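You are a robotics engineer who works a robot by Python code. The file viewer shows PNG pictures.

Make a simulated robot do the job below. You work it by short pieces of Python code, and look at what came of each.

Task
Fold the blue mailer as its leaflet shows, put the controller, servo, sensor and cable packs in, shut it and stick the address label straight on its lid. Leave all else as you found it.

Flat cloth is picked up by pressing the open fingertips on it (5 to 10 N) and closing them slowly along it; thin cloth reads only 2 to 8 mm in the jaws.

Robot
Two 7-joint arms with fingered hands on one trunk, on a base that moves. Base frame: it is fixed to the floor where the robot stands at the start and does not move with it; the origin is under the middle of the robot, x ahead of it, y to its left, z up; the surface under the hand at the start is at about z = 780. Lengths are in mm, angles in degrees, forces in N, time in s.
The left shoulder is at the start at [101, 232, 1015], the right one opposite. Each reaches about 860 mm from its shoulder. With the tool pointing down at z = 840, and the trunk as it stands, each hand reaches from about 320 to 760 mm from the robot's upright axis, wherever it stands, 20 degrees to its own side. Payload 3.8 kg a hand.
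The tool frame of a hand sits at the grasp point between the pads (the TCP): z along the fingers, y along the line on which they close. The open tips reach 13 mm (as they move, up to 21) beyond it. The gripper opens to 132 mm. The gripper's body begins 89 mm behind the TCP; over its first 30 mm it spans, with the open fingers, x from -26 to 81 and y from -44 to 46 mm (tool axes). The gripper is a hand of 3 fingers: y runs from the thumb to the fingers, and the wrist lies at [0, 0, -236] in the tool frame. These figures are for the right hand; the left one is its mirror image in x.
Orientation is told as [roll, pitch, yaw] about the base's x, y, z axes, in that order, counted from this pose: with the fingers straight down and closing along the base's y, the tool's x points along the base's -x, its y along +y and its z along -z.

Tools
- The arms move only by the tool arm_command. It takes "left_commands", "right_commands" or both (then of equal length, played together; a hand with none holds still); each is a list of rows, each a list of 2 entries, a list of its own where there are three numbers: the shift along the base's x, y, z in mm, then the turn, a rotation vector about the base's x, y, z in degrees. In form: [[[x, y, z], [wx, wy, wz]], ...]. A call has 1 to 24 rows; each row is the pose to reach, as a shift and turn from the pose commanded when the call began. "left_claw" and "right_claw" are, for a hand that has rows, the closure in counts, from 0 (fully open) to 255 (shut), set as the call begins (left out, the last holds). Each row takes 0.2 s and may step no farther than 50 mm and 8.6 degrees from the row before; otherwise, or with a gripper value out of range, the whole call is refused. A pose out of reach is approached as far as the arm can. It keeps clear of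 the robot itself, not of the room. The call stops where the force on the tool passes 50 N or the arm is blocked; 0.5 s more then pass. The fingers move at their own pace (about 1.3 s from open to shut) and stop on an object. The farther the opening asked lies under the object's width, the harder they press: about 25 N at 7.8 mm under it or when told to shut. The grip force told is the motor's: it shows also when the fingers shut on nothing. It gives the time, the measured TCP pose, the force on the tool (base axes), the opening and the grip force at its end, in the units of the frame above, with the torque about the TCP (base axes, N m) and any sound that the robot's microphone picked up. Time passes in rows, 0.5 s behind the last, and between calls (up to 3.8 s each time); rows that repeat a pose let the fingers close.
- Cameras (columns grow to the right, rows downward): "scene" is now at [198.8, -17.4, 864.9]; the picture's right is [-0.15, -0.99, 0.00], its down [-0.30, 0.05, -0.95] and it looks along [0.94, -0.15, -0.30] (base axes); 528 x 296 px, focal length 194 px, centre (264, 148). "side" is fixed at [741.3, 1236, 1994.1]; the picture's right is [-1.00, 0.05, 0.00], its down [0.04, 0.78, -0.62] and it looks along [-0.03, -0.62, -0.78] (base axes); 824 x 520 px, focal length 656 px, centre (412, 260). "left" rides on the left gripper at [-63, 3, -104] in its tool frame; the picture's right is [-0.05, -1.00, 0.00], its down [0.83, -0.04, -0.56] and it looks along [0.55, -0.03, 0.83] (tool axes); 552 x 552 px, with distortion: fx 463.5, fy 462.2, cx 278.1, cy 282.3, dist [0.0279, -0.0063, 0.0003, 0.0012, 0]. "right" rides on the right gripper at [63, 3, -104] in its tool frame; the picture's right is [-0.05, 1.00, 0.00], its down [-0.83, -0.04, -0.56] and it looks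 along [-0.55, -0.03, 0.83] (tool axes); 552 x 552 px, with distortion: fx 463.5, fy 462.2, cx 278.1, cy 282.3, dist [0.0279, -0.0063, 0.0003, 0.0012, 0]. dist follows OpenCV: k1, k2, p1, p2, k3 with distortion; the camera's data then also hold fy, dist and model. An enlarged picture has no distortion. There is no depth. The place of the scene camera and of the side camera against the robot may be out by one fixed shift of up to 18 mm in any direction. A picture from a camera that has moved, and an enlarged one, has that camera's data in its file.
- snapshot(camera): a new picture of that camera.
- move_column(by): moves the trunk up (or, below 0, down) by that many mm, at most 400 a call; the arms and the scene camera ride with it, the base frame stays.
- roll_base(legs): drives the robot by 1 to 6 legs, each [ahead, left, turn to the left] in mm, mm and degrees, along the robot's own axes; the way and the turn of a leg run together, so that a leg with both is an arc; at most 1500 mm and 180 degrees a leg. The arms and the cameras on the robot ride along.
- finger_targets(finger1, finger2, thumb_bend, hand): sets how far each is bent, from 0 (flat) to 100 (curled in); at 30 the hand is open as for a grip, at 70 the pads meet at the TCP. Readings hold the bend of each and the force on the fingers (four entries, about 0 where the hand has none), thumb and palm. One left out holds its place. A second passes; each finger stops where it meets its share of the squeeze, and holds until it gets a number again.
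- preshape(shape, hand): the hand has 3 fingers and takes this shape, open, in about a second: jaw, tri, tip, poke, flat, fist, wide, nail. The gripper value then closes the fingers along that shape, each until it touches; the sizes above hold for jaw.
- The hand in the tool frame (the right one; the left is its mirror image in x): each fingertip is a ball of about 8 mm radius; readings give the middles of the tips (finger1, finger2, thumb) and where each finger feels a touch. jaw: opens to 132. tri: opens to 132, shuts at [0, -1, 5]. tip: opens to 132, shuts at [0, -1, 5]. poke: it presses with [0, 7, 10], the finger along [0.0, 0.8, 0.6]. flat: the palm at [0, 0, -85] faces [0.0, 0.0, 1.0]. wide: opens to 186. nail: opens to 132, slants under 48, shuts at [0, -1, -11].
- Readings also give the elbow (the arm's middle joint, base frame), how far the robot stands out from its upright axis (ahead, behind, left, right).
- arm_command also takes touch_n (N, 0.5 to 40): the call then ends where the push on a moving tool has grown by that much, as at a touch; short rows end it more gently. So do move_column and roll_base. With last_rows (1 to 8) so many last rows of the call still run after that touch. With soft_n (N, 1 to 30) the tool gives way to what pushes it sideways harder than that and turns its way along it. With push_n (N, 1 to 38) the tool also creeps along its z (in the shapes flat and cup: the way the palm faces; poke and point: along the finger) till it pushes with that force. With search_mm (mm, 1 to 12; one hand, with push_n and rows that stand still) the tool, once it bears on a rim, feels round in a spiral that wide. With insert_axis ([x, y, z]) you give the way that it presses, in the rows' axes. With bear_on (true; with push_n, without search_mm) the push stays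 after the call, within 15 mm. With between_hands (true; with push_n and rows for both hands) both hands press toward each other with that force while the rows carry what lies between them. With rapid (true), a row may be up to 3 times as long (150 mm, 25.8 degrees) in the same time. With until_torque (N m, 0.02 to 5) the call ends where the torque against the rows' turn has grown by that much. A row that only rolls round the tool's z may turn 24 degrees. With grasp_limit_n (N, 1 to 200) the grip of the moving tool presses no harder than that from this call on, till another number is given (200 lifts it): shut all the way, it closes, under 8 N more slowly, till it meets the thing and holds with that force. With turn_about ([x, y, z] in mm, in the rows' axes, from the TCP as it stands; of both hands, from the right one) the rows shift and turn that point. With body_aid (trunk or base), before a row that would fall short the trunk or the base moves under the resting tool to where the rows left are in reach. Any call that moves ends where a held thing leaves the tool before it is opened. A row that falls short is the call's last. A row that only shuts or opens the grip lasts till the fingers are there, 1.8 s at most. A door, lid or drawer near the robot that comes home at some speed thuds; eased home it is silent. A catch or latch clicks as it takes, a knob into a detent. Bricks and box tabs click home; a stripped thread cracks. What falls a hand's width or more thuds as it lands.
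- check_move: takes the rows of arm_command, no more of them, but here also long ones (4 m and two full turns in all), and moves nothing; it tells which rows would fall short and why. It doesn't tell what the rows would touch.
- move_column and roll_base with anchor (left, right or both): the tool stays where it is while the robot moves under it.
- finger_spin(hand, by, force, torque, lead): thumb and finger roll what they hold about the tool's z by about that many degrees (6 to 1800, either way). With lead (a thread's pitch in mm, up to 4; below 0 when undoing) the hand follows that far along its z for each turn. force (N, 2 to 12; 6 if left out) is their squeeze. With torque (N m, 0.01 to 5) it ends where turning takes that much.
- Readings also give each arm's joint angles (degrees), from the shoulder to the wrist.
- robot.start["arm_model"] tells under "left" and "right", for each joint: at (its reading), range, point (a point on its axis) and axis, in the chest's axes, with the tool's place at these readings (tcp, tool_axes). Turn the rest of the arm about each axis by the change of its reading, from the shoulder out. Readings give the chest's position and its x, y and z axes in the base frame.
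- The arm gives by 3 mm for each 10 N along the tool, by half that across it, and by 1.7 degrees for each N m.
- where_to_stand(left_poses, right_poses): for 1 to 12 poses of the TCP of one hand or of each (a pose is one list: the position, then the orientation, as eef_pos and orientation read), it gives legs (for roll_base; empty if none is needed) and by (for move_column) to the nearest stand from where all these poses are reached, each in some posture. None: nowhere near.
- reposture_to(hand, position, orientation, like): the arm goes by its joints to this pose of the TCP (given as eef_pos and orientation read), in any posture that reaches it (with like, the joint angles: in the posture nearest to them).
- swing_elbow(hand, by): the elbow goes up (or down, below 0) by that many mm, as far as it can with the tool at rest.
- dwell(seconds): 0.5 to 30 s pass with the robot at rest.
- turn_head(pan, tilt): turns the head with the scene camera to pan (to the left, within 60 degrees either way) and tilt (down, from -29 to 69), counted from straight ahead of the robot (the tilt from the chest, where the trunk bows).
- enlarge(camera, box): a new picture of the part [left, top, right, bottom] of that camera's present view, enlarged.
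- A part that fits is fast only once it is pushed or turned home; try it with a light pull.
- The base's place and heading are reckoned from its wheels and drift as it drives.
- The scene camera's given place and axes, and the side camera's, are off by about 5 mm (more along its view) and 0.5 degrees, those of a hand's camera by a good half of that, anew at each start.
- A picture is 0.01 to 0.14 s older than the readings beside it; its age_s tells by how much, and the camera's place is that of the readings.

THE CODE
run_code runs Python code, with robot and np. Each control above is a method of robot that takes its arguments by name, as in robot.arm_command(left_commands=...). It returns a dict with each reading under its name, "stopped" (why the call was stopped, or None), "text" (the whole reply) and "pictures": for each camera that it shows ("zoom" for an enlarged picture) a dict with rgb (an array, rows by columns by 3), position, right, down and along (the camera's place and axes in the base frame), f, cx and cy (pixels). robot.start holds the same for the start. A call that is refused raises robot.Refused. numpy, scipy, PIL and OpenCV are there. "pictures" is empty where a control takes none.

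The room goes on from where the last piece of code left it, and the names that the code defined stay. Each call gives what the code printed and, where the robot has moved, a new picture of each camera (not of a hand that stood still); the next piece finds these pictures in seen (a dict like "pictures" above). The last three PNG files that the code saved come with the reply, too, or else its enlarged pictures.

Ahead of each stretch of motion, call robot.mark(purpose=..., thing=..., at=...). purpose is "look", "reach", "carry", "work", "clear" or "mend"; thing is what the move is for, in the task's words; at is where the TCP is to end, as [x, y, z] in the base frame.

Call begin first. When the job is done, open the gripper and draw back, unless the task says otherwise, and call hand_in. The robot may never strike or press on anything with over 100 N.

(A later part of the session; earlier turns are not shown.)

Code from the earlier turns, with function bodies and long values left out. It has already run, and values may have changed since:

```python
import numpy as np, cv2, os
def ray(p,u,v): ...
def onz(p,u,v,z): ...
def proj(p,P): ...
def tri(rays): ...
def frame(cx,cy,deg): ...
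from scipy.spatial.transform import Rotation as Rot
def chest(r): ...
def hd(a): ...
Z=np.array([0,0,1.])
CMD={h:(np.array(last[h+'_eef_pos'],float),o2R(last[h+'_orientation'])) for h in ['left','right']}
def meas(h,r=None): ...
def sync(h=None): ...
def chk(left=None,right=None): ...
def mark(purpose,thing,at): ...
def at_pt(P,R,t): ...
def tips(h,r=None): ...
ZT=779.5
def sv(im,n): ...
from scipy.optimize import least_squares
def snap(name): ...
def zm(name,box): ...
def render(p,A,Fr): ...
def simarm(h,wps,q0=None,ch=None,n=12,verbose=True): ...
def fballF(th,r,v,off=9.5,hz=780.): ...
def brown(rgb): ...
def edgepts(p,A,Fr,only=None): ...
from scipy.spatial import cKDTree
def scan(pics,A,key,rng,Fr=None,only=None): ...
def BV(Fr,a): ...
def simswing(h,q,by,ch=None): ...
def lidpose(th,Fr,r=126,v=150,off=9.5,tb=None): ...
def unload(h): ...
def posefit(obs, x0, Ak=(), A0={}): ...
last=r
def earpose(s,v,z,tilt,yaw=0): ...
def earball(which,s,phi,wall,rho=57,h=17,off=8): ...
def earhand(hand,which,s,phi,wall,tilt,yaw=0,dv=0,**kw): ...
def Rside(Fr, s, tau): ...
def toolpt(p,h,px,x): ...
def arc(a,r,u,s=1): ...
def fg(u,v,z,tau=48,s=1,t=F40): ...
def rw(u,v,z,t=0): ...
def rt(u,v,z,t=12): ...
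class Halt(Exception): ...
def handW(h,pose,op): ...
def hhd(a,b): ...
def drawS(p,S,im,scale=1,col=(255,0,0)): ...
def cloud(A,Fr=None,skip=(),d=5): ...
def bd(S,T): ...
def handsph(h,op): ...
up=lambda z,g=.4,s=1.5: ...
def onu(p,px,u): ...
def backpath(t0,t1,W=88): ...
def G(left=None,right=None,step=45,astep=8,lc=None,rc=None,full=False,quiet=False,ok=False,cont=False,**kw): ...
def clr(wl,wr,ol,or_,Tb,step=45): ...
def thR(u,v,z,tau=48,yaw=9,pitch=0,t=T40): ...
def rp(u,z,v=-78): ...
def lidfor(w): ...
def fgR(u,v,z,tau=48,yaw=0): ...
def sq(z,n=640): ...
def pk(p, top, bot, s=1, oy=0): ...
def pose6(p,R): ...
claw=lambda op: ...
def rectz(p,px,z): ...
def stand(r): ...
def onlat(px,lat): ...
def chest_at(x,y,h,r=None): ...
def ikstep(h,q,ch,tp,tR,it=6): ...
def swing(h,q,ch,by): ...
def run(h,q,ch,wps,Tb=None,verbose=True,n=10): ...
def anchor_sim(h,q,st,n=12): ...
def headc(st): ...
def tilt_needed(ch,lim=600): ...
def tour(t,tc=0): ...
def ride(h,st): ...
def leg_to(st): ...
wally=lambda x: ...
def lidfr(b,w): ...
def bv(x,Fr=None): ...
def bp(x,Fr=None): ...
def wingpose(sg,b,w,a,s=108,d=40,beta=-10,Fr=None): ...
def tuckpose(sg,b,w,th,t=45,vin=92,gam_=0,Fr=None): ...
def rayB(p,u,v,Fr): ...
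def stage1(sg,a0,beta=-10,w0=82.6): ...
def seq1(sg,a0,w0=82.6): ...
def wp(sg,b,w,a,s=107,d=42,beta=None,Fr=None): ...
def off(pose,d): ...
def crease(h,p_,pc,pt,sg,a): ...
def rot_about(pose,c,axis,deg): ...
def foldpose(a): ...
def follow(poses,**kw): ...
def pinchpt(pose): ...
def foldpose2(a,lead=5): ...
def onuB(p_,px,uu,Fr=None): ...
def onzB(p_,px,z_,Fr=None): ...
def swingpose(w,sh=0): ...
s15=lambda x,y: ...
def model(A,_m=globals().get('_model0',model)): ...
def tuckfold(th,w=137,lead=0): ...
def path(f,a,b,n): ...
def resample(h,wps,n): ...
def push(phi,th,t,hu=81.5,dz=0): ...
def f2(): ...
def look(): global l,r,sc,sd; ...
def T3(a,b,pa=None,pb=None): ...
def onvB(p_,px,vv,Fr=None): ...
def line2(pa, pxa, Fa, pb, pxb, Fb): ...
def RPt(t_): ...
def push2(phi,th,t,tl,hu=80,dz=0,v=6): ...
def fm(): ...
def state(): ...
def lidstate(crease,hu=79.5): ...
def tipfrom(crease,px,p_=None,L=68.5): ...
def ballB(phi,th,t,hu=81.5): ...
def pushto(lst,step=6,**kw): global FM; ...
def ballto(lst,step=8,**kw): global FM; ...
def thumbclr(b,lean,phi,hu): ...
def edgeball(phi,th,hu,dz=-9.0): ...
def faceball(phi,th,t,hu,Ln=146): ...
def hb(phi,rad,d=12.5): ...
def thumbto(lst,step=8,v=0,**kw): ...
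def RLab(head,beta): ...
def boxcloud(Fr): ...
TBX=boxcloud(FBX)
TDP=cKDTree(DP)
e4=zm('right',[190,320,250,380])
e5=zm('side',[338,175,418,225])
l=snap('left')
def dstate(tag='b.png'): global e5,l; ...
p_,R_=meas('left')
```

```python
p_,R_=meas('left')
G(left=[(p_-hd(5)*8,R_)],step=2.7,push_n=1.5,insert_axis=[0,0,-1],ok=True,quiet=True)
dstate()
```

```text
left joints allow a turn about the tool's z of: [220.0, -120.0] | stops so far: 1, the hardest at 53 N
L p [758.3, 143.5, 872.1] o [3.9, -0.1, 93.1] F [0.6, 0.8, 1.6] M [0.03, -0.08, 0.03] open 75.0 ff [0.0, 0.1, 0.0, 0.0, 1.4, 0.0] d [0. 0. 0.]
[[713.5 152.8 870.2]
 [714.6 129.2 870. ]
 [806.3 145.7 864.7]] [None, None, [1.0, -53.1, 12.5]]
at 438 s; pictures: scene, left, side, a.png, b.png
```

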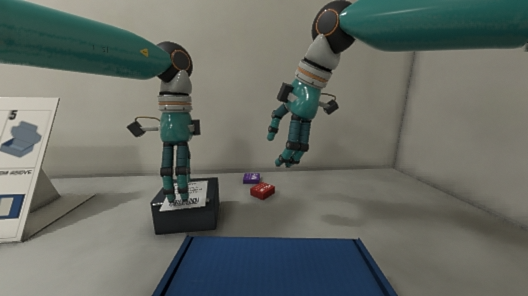

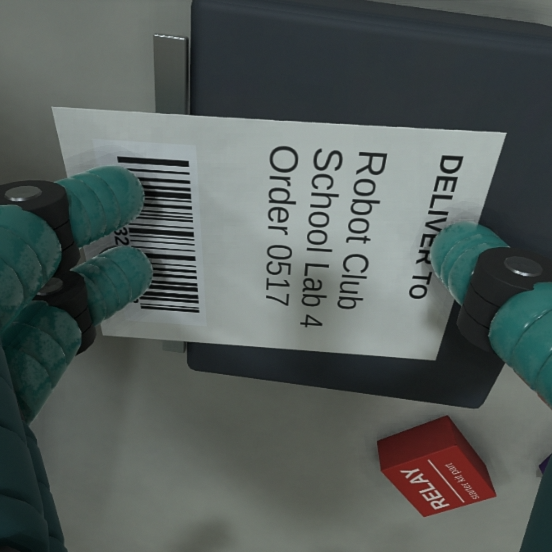

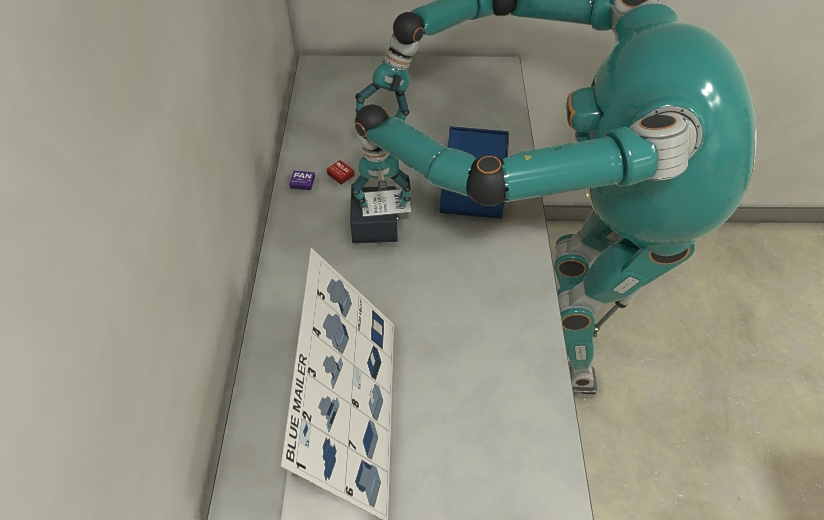

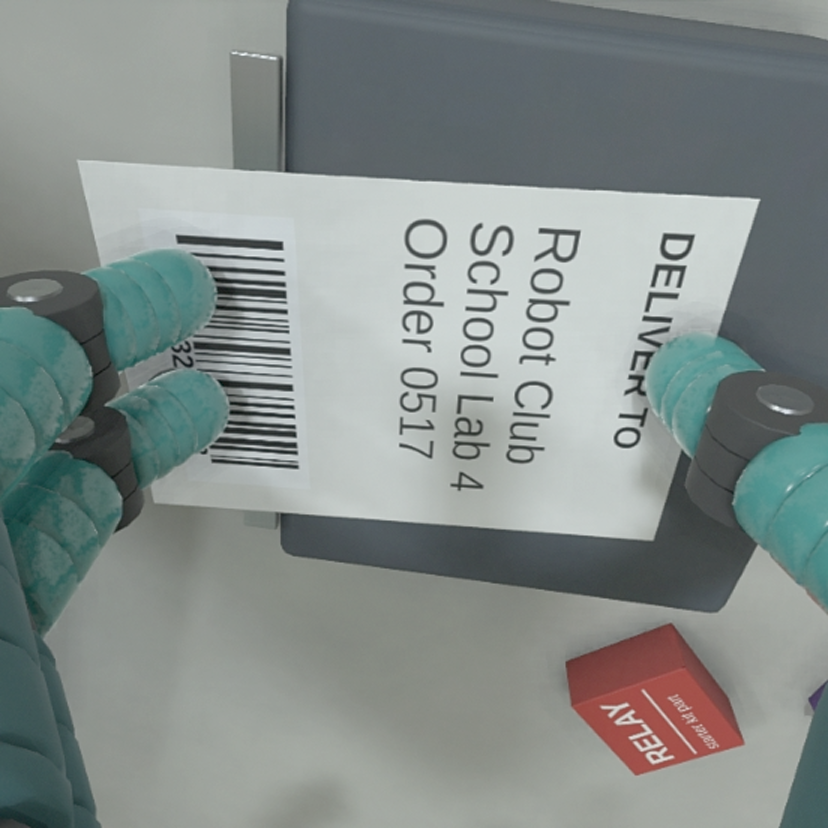

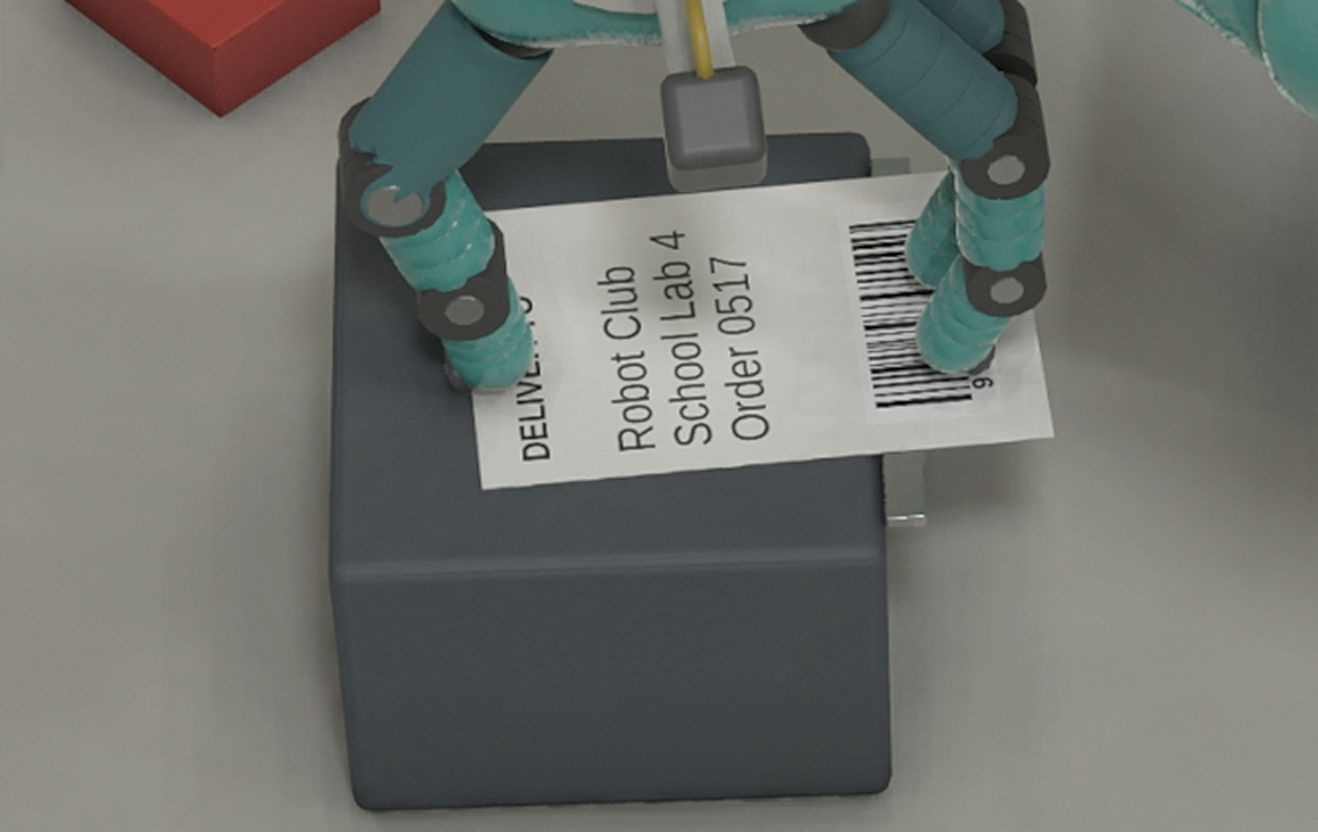

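```python
LC=rectz(l,[(78/1.5,160/1.5),(760/1.5,199/1.5),(654/1.5,541/1.5),(154/1.5,503/1.5)],855.8)  # FL,BL,BR,FR
print(LC.round(1))
print('tear',[onz(l,a/1.5,b/1.5,855.2).round(1) for a,b in [(231,54),(246,526)]])
sdb=zm('side',[430,115,530,225]); sv(up(sdb,.55,1.5),'c.png')
LHd=5.0; LF=(LC[0]+LC[3])/2-hd(LHd)*4.5
def labcloud(Fm,head): return cKDTree(np.array([Fm+hd(head)*a+hd(head+90)*b for a in np.linspace(0,114,58) for b in np.linspace(-38,38,39)]))
TLB=labcloud(LF,LHd)
PM=LF+hd(LHd)*14; PIN_T=np.array([0,0,4.5])
p_,R_=meas('left'); sync()
w1=[(p_-hd(5)*4.5,R_),(p_+[-9,0,24],RLab(4,89)),(np.array([700,137,888.]),RLab(LHd,62)),at_pt(PM+[-6,0,4],RLab(LHd,48),PIN_T),at_pt(PM,RLab(LHd,33),PIN_T)]
clr(w1,None,44,72,TBX,step=12); clr(w1,None,44,72,TLB,step=12); clr(w1,None,44,72,TDP,step=12)
run('left',np.array(last['left_joint angles']),chest(last),w1,TBX); chk(w1)
```

```text
c [755.1 135.4 855.8] len [114.7, 76.7, 115.2, 76.6] ang [3.6, -86.3, -176.4, 93.4]
[[695.5 170.1 855.8]
 [810.  177.3 855.8]
 [815.  100.8 855.8]
 [700.1  93.6 855.8]]
tear [array([722.5, 189.2, 855.2]), array([721.2,  89.3, 855.2])]
[(138, 78, 131), (135, 87, 131), (133, 89, 131), (131, 90, 131), (127, 78, 131), (126, 66, 131), (129, 54, 131), (135, 42, 131), (142, 30, 131), (141, 19, 131), (140, 7, 131), (141, -1, 131), (144, -2, 131), (148, -5, 131)]
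[(138, 0, 131), (135, 9, 131), (133, 18, 131), (131, 26, 131), (127, 21, 131), (126, 17, 131), (129, 13, 131), (135, 11, 131), (142, 13, 131), (141, 7, 131), (140, 7, 131), (141, 12, 131), (144, 13, 131), (148, 16, 131)]
[(138, 2, 131), (135, 10, 131), (133, 19, 131), (131, 27, 131), (127, 23, 131), (126, 23, 131), (129, 26, 131), (135, 30, 131), (142, 34, 131), (141, 28, 131), (140, 22, 131), (141, 16, 131), (144, 16, 131), (148, 17, 131)]
[754. 143. 872.] wall 882 err 0.0 forearm 239 q [ 91.  41. -69.  63. -93.  89.  54.] el [ 560.  355. 1126.]
[749. 144. 896.] wall 887 err 0.0 forearm 240 q [ 92.  45. -69.  73. -95.  89.  61.] el [ 558.  376. 1140.]
[700. 137. 888.] wall 915 err 0.0 forearm 192 q [  89.   53.  -75.  110. -125.   85.   95.] el [ 546.  421. 1136.]
[698. 132. 863.] wall 938 err 0.0 forearm 133 q [  85.   49.  -82.  116. -146.   89.  107.] el [ 546.  410. 1108.]
[703. 132. 858.] wall 918 err 0.0 forearm 82 q [  86.   45.  -94.  117. -164.   95.  117.] el [ 549.  389. 1099.]
chk: every row is in reach
at 438 s; pictures: scene, side, c.png
```

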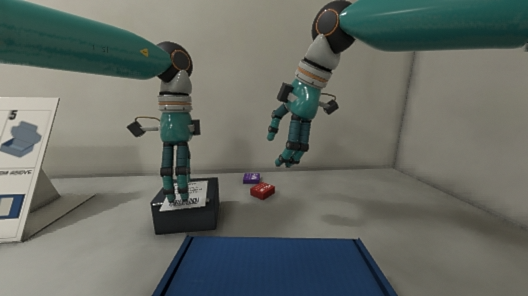

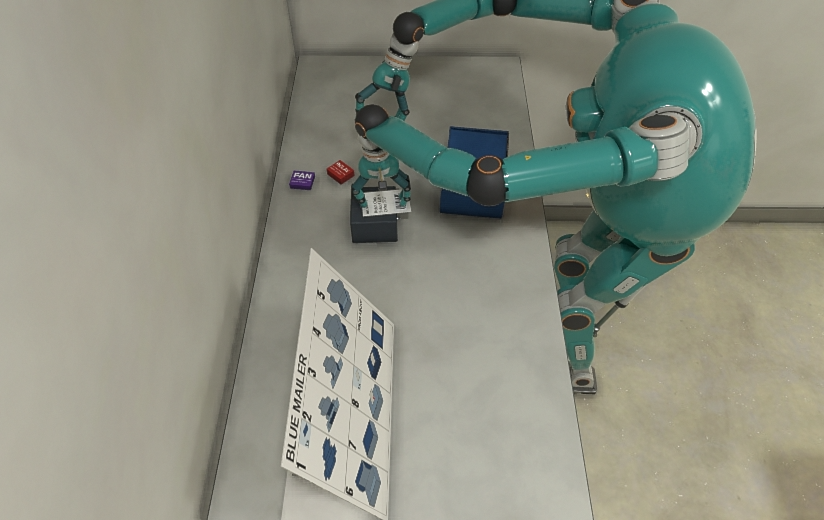

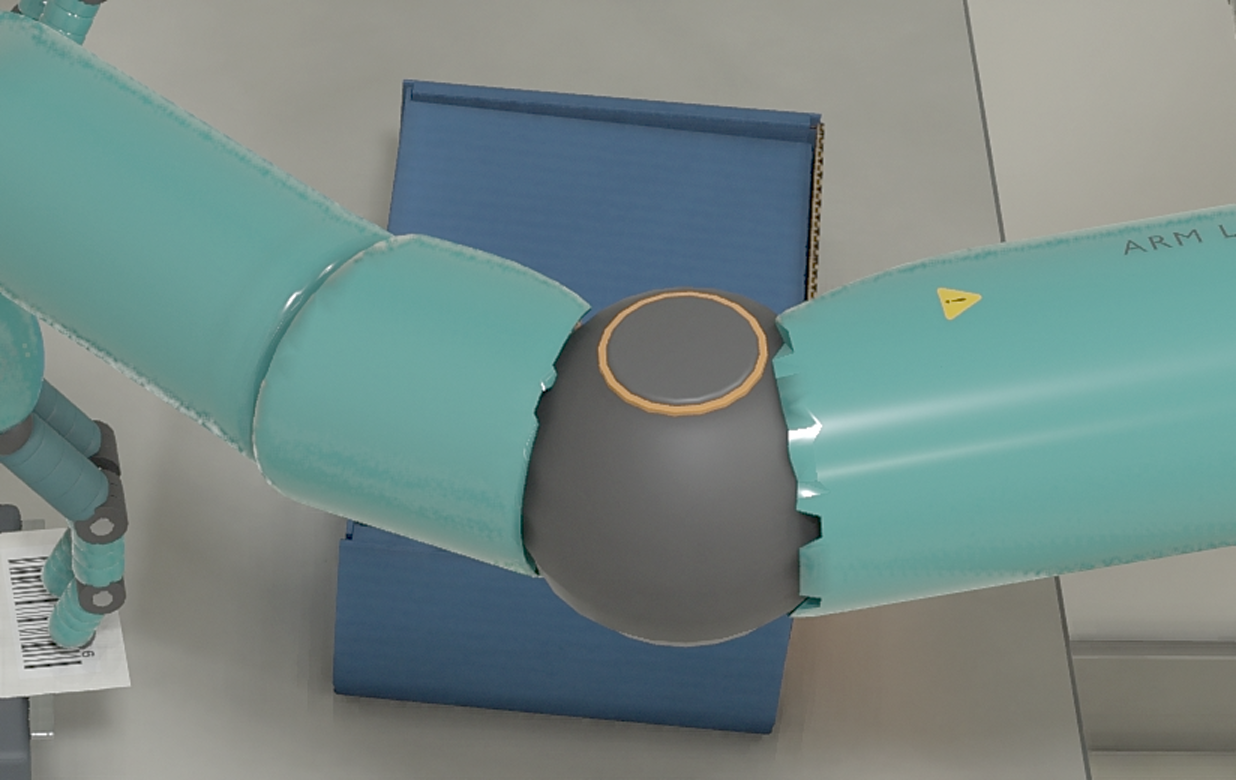

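```python
OS=np.array([4.5,-4.5,0])
cs=[onz(sdb,404/1.5,80/1.5,ZT+78.5)+OS,onz(sdb,824/1.5,114/1.5,ZT+78.5)+OS,onz(sdb,772/1.5,733/1.5,ZT+1)+OS,onz(sdb,334/1.5,692/1.5,ZT+1)+OS]
print(np.round(cs,1),np.mean(cs,0).round(1),[np.degrees(np.arctan2(*(cs[i]-cs[j])[[1,0]])).round(1) for i,j in((0,1),(3,2),(3,0),(2,1))])
cm=np.mean(cs,0); FBX=frame(cm[0],cm[1],-9.3); TBX=boxcloud(FBX)
LHd=3.6; LF=(LC[0]+LC[3])/2; TLB=labcloud(LF,LHd)
PM=LF+hd(LHd)*14.5+hd(LHd+90)*8; PM[2]=855.5
w1=[(p_+[-3,0,22],RLab(3.3,91)),(np.array([706,143,889.]),RLab(LHd,62)),at_pt(PM+[-6,0,4],RLab(LHd,48),PIN_T),at_pt(PM,RLab(LHd,33),PIN_T)]
clr(w1,None,40,72,TBX,step=12); clr(w1,None,40,72,TLB,step=12); clr(w1,None,40,72,TDP,step=12); chk(w1); print(PM)
```

```text
[[ 579.7 -131.1  858. ]
 [ 426.2 -105.9  858. ]
 [ 467.6  129.9  780.5]
 [ 619.7  104.3  780.5]] [523.3  -0.7 819.2] [np.float64(-9.3), np.float64(-9.6), np.float64(80.4), np.float64(80.0)]
[(136, 90, 129), (134, 97, 129), (129, 85, 129), (128, 73, 129), (131, 61, 129), (138, 50, 129), (147, 38, 129), (147, 27, 129), (147, 17, 129), (149, 11, 129), (151, 10, 129), (155, 8, 129)]
[(136, 12, 131), (134, 24, 131), (129, 21, 131), (128, 17, 131), (131, 14, 131), (138, 11, 131), (147, 12, 131), (147, 5, 131), (147, 4, 131), (149, 10, 131), (151, 11, 131), (155, 14, 131)]
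[(136, 13, 131), (134, 25, 131), (129, 22, 131), (128, 20, 131), (131, 21, 131), (138, 25, 131), (147, 30, 131), (147, 27, 131), (147, 20, 131), (149, 14, 131), (151, 14, 131), (155, 15, 131)]
chk: every row is in reach
[711.75050168 140.73067326 855.5       ]
at 438 s; pictures: scene, side
```

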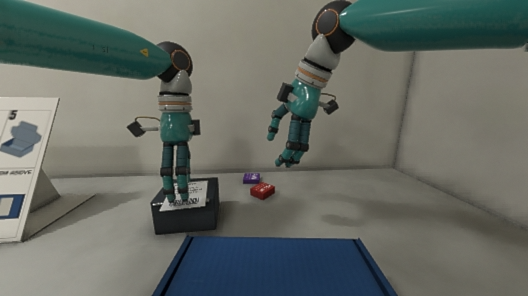

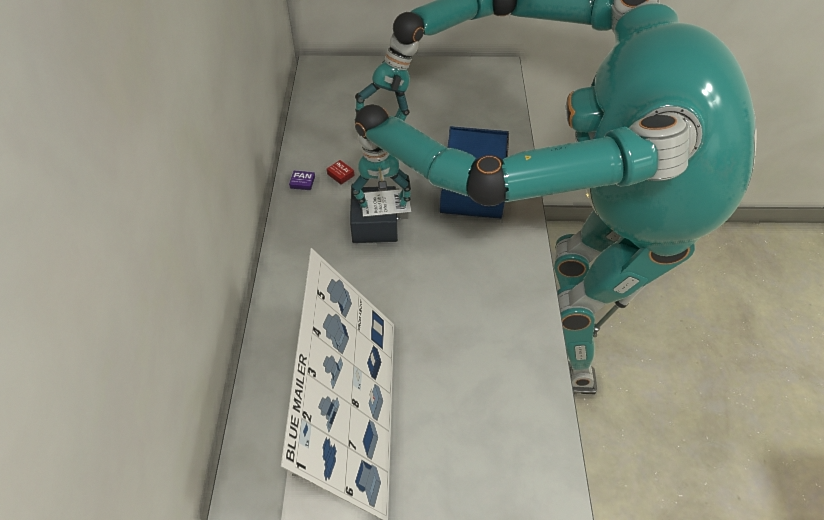

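```python
w1=[(np.array([702,144,890.]),RLab(LHd,62)),at_pt(PM+[-10,0,6],RLab(LHd,48),PIN_T),at_pt(PM+[-2,0,0],RLab(LHd,33),PIN_T)]
mark('reach','address label',w1[-1][0])
G(left=[(p_+[-1,0,20],RLab(3.3,91))],quiet=True,cont=True)
G(left=w1,step=[25,12,6],astep=7,lc=claw(40),full=True,cont=True)
print(tips('left').round(1))
l=snap('left'); r=snap('right'); sv(np.hstack([up(l,.6,1.3),up(r,.6,1.3)]),'a.png'); d2=zm('side',[340,170,460,250]); sv(up(d2,.8,1.5),'b.png')
```

```text
left joints allow a turn about the tool's z of: [220.0, -110.0] | stops so far: 1, the hardest at 53 N
L p [756.6, 144.3, 892.3] o [1.1, 0.1, 93.0] F [0.2, 0.3, 0.2] M [-0.01, 0.0, 0.02] open 75.0 ff [0.0, 0.0, 0.1, 0.1, 0.1, 0.1] d [-0.7  0.8  0.2]
left joints allow a turn about the tool's z of: [330.0, -50.0] | stops so far: 1, the hardest at 53 N
L p [706.9, 140.1, 858.1] o [-57.0, -0.1, 93.6] F [0.5, -0.2, 0.5] M [0.02, 0.01, 0.02] open 39.8 ff [0.0, 0.1, 0.0, 0.1, 0.0, 0.1] d [ 0.9 -0.4  0.1]
   tips [[-11.4, 27.5, 5.4], [12.5, 29.1, 5.2], [0.3, -29.2, 3.8]] bend [58.0, 58.0, 58.0] q [87.5, 47.2, -96.0, 117.5, -164.0, 91.7, 118.2] elbow [549.3, 395.8, 1110.2]
R p [767.8, -58.2, 941.6] o [-24.1, -12.7, 103.1] F [-1.0, 0.4, -0.7] M [-0.01, -0.01, -0.02] open 72.9 ff [0.0, 0.0, 0.1, 0.0, 0.1, 0.1] d [-0.9 -0.3 -1. ]
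   tips [[12.0, 44.5, 5.5], [-12.4, 44.9, 5.0], [0.2, -46.2, 4.1]] bend [48.0, 48.0, 48.0] q [90.4, 40.5, -60.8, 74.2, 80.3, -68.5, -149.4] elbow [442.4, -296.3, 1129.0]
[[695.8 150.9 832.1]
 [696.2 127.  830.8]
 [726.  141.  880.5]]
at 441 s; pictures: scene, left, side, a.png, b.png
```

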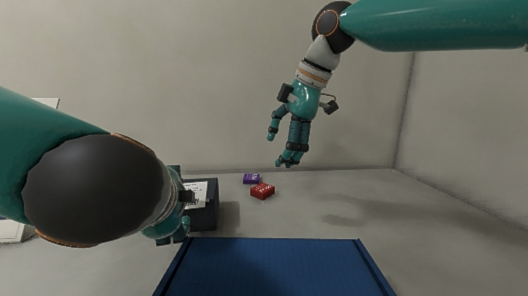

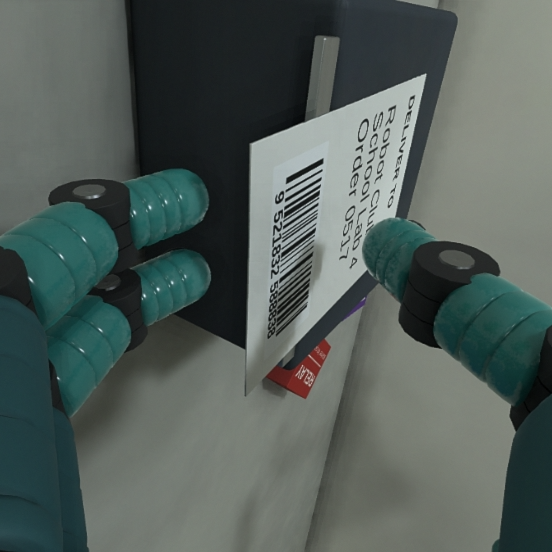

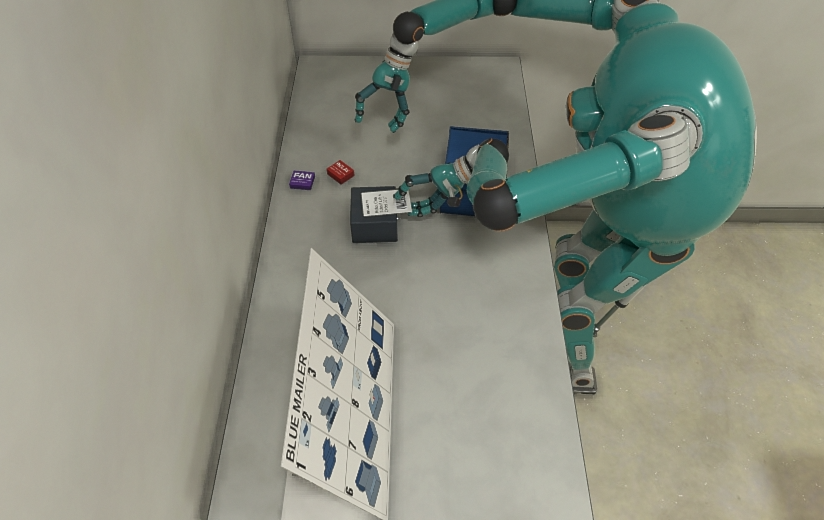

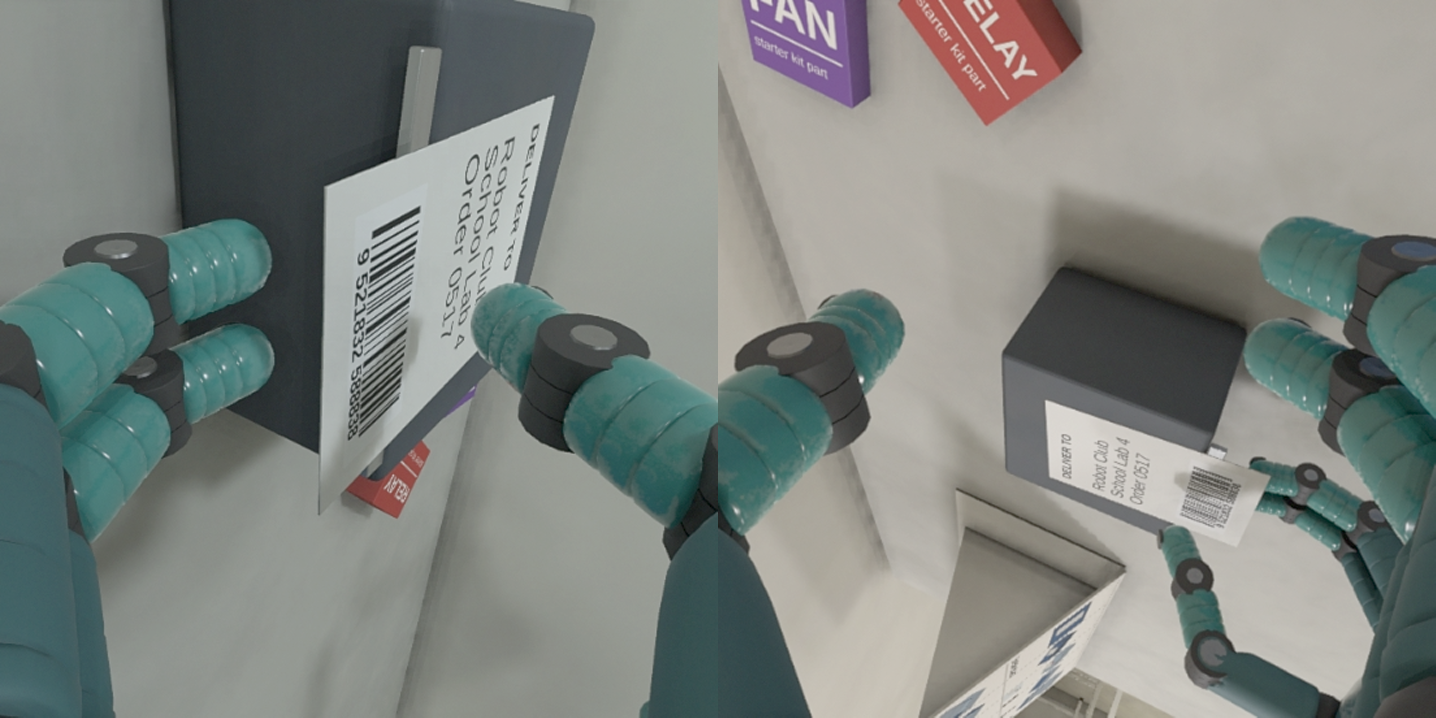

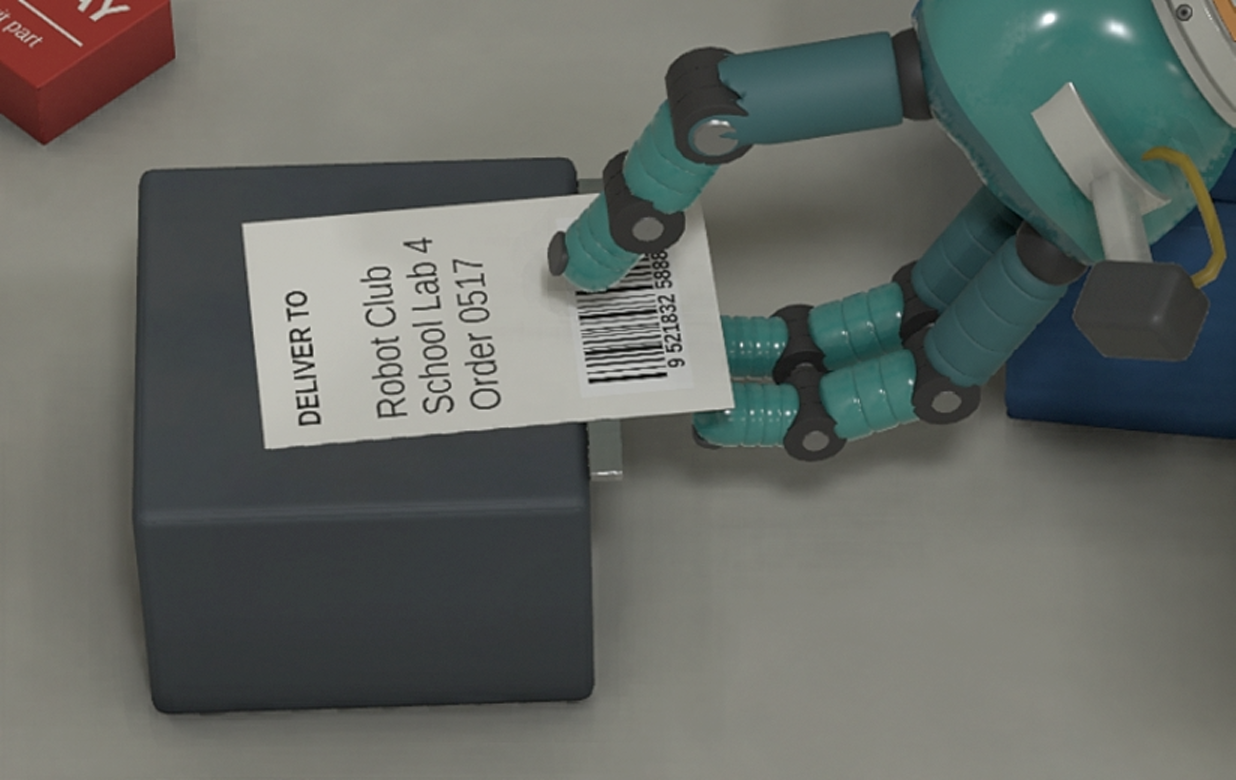

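```python
p_,R_=CMD['left']; t_=p_+hd(LHd)*1.5+Z*2.5
mark('reach','address label',t_)
G(left=[(p_+(t_-p_)*k,R_) for k in (.5,1,1,1,1,1)],lc=255,grasp_limit_n=7,full=True,cont=True)
print(tips('left').round(1),last.get('left_touch'),last['left_finger_force'])
l=snap('left'); r=snap('right'); sv(np.hstack([up(l,.6,1.3),up(r,.6,1.3)]),'a.png'); d2=zm('side',[340,170,460,250]); sv(up(d2,.8,1.5),'b.png')
```

```text
left joints allow a turn about the tool's z of: [330.0, -50.0] | stops so far: 1, the hardest at 53 N
L p [708.0, 141.0, 859.8] o [-56.9, -0.1, 93.6] F [-0.2, -0.7, 1.6] M [0.0, 0.0, 0.0] open 0.0 ff [0.9, 0.9, 0.1, 0.0, 2.0, 0.1] d [ 0.5  0.4 -0.7]
   tips [[-12.6, 8.7, 6.3], [11.5, 8.7, 6.5], [-0.1, -7.8, 4.9]] bend [69.0, 69.0, 70.0] q [87.7, 47.3, -95.7, 117.5, -163.6, 91.6, 117.9] elbow [547.3, 399.3, 1111.9]
R p [769.6, -57.6, 942.8] o [-24.1, -12.6, 103.1] F [0.3, -0.3, 0.0] M [0.0, 0.01, -0.01] open 72.9 ff [0.0, 0.1, 0.1, 0.1, 0.1, 0.0] d [0.9 0.3 0.2]
   tips [[12.0, 44.5, 5.5], [-12.4, 44.9, 5.0], [0.2, -46.2, 4.1]] bend [48.0, 48.0, 48.0] q [90.5, 40.5, -60.8, 74.2, 80.3, -68.5, -149.4] elbow [442.7, -299.7, 1129.2]
[[707.7 153.6 849.1]
 [709.4 129.6 848.9]
 [716.3 141.6 863.7]] [[-12.1, 4.1, 2.5], [11.3, 3.6, 2.2], [-0.1, -1.7, 9.2]] 6.2
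at 443 s; pictures: scene, left, side, a.png, b.png
```

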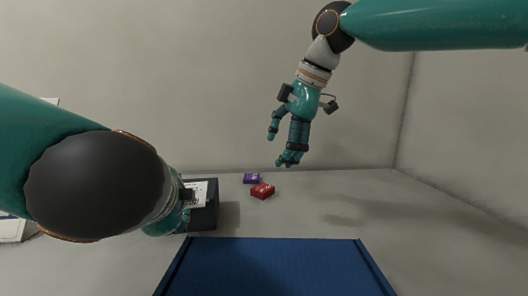

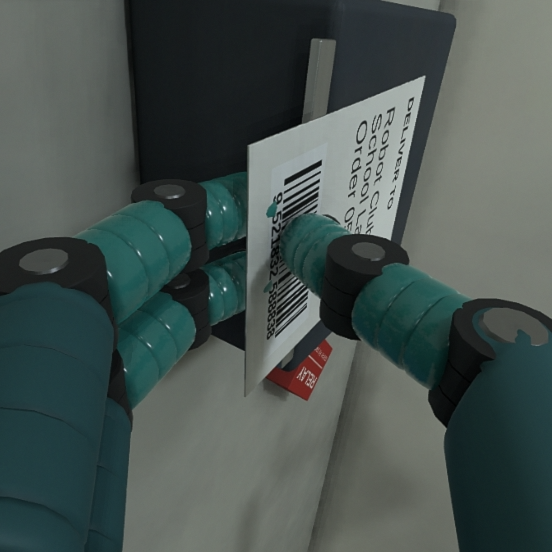

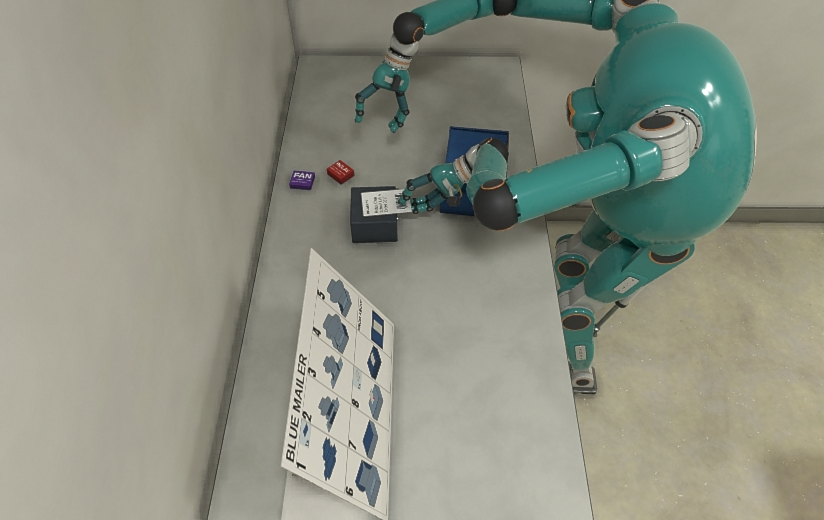

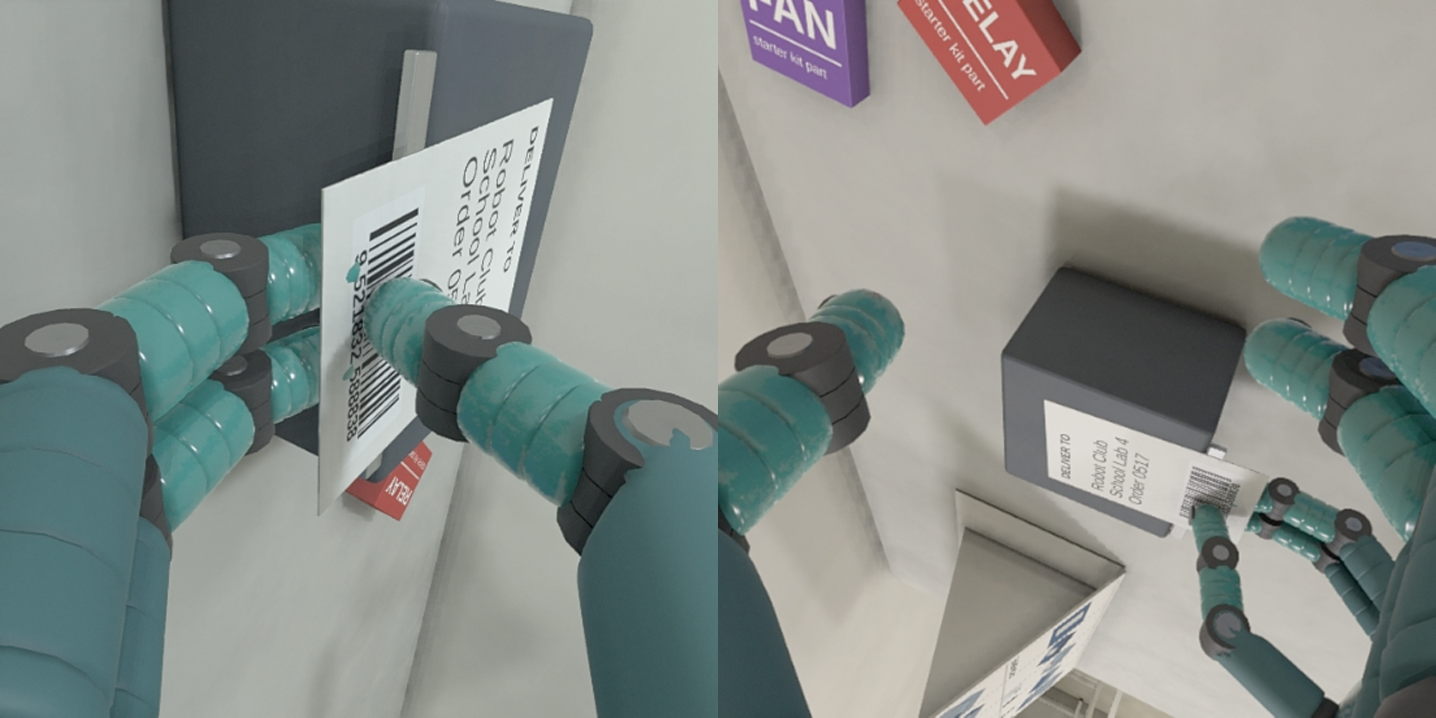

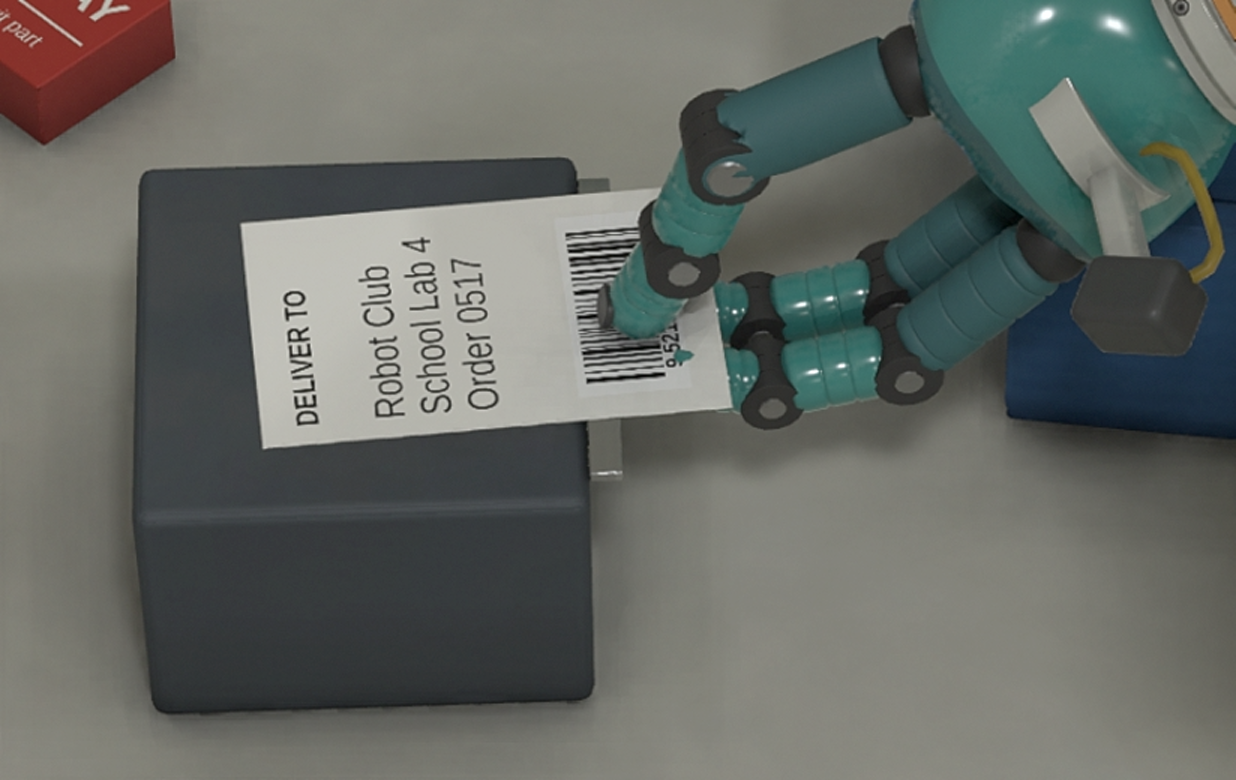

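```python
p_,R_=CMD['left']; Rc_=RLab(LHd,32)
mark('carry','address label',p_+[8,0,85])
G(left=[(p_+[0.5,0,12],R_),(p_+[4,0,35],Rc_),(p_+[10,0,60],Rc_),(p_+[8,0,85],Rc_)],step=[6,12,13,25],full=True,ok=True)
print(tips('left').round(1),last.get('left_touch'),last['left_finger_force'])
l=snap('left'); r=snap('right'); sv(np.hstack([up(l,.6,1.3),up(r,.6,1.3)]),'a.png'); d2=zm('side',[340,150,460,250]); sv(up(d2,.8,1.5),'b.png')
```

```text
left joints allow a turn about the tool's z of: [330.0, -70.0] | stops so far: 1, the hardest at 53 N
L p [715.4, 140.2, 944.0] o [-57.7, 0.0, 93.6] F [0.0, -0.5, 0.3] M [0.0, -0.02, -0.01] open 0.0 ff [2.6, 2.6, 0.1, 0.1, 5.2, 0.0] d [-0.1 -0.4 -1.5]
   tips [[-11.8, 8.6, 4.4], [12.1, 9.2, 5.2], [-0.4, -4.7, 3.5]] bend [70.0, 70.0, 70.0] q [95.0, 52.6, -89.7, 123.3, -154.6, 94.0, 112.8] elbow [549.6, 410.5, 1160.7]
R p [769.6, -57.7, 942.9] o [-24.2, -12.6, 103.1] F [-0.2, 0.9, -0.4] M [-0.03, 0.02, 0.0] open 72.9 ff [0.0, 0.0, 0.0, 0.1, 0.0, 0.0] d [0.9 0.2 0.3]
   tips [[12.0, 44.5, 5.5], [-12.4, 44.9, 5.0], [0.2, -46.2, 4.1]] bend [48.0, 48.0, 48.0] q [90.5, 40.6, -60.8, 74.3, 80.3, -68.5, -149.4] elbow [442.7, -299.7, 1129.2]
[[713.8 151.9 934.4]
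 [715.6 128.1 933.4]
 [720.8 140.9 946.1]] [[-11.2, 1.9, 3.3], [12.3, 2.8, 3.9], [-0.2, 1.9, 5.7]] 7.0
at 445 s; pictures: scene, left, side, a.png, b.png
```

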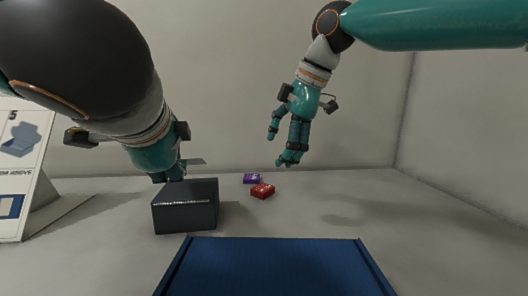

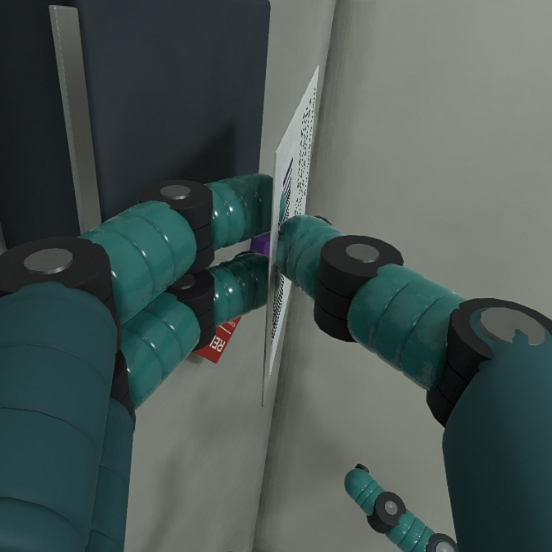

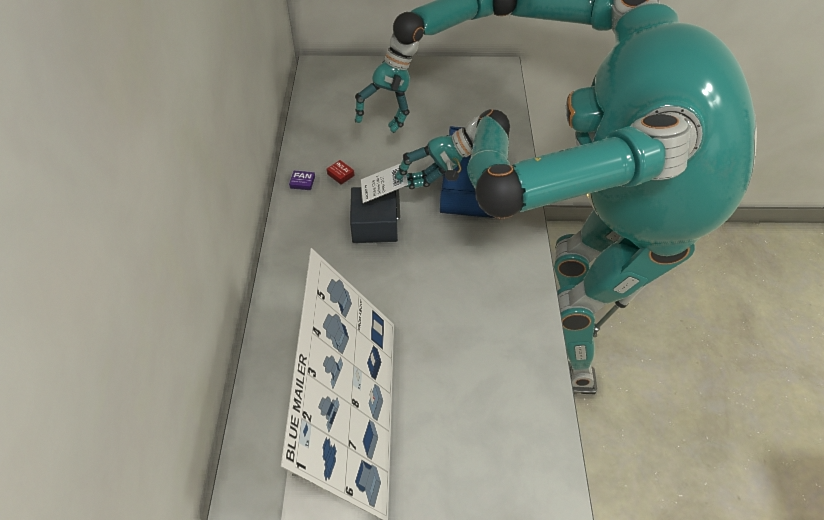

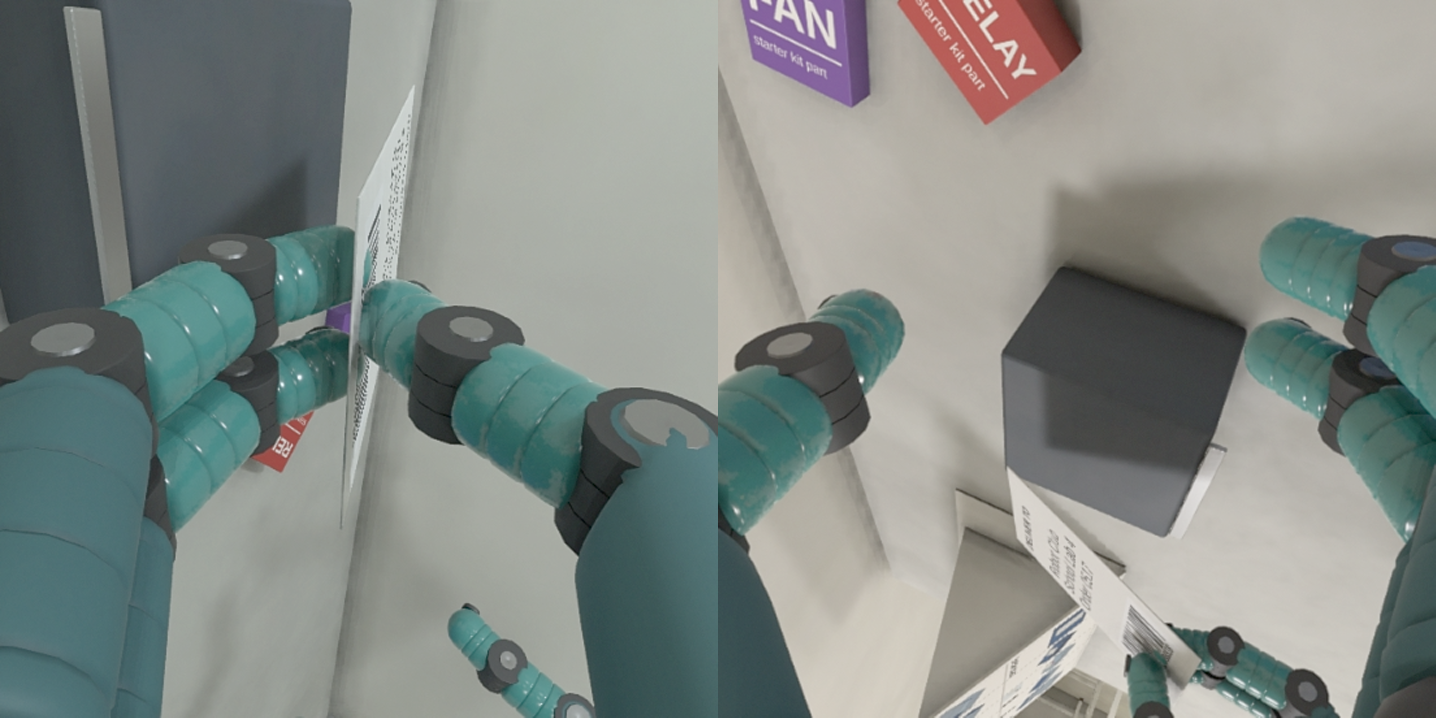

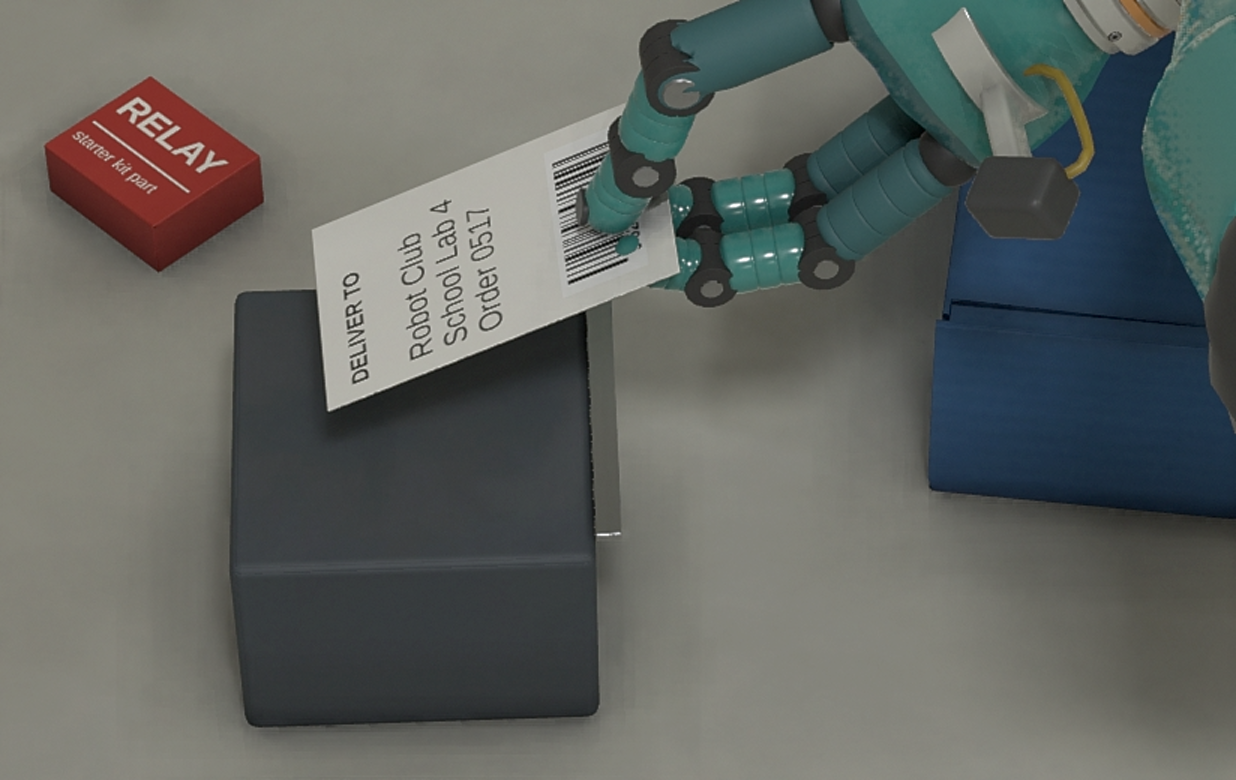

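```python
LM=np.array([[-57,38,0],[57,38,0],[57,-38,0],[-57,-38,0.]])  # FL,BL,BR,FR
def labfit(obs,x0):
    def f(x):
        P=x[:3]+LM@Rot.from_rotvec(x[3:6]).as_matrix().T; e=[]
        for cam_,ids,px,w,offs in obs:
            e+=list(((proj(cam_,P[ids]-offs)-np.array(px))*w).ravel())
        return e
    s=least_squares(f,x0); R_=Rot.from_rotvec(s.x[3:6]).as_matrix(); print('res',np.round(s.fun,1))
    print('c',s.x[:3].round(1),'ypr',Rot.from_matrix(R_).as_euler('ZYX',degrees=True).round(1)); return s.x[:3],R_
obsL=(l,[0,1,2,3],[(275,152),(319,66),(270,376),(262,406)],1.0,np.zeros(3))
obsS=(d2,[0,1,2],np.array([(679,273),(328,411),(312,229)])/1.5,0.3,OS)
x0=np.r_[755,135,920,0,0.47,0.06]
c1_,R1_=labfit([obsL],x0); c2_,R2_=labfit([obsS],x0) if False else (None,None); c3_,R3_=labfit([obsL,obsS],x0)
for px,ids in (((679,273),0),((328,411),1),((312,229),2)):
    print(tri([ray(l,*obsL[2][ids]),(lambda o,d:(o+OS,d))(*ray(d2,px[0]/1.5,px[1]/1.5))]))
pL,RL0=meas('left'); print('in tool',(RL0.T@(c3_-pL)).round(1),(RL0.T@R3_).round(3))
```

```text
res [  5.1 -15.5 -13.8  67.2  18.5 -84.7  -7.9  24. ]
c [752.  121.1 923.2] ypr [-13.3  24.5  -6.5]
res [  4.8 -14.  -15.5  63.   17.2 -88.6  -7.5  23.   -3.5   1.9  -1.7 -11.2   9.7 -13.7]
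c [752.  121.8 922.6] ypr [-12.3  25.   -6.1]
(array([702.82354057, 168.46639946, 945.22695342]), [0.022109048976984406, 0.022109048977082265])
(array([806.13811871, 174.86058984, 899.72711516]), [0.5778391141285646, 0.5778391141283925])
(array([803.10870359,  35.89612823, 878.30765608]), [31.355465044245484, 31.35546504424526])
in tool [20.7 -0.8 41.4] [[ 0.248 -0.969  0.013]
 [-0.108 -0.041 -0.993]
 [ 0.963  0.245 -0.115]]
at 445 s; pictures: none, as the robot has not moved
```

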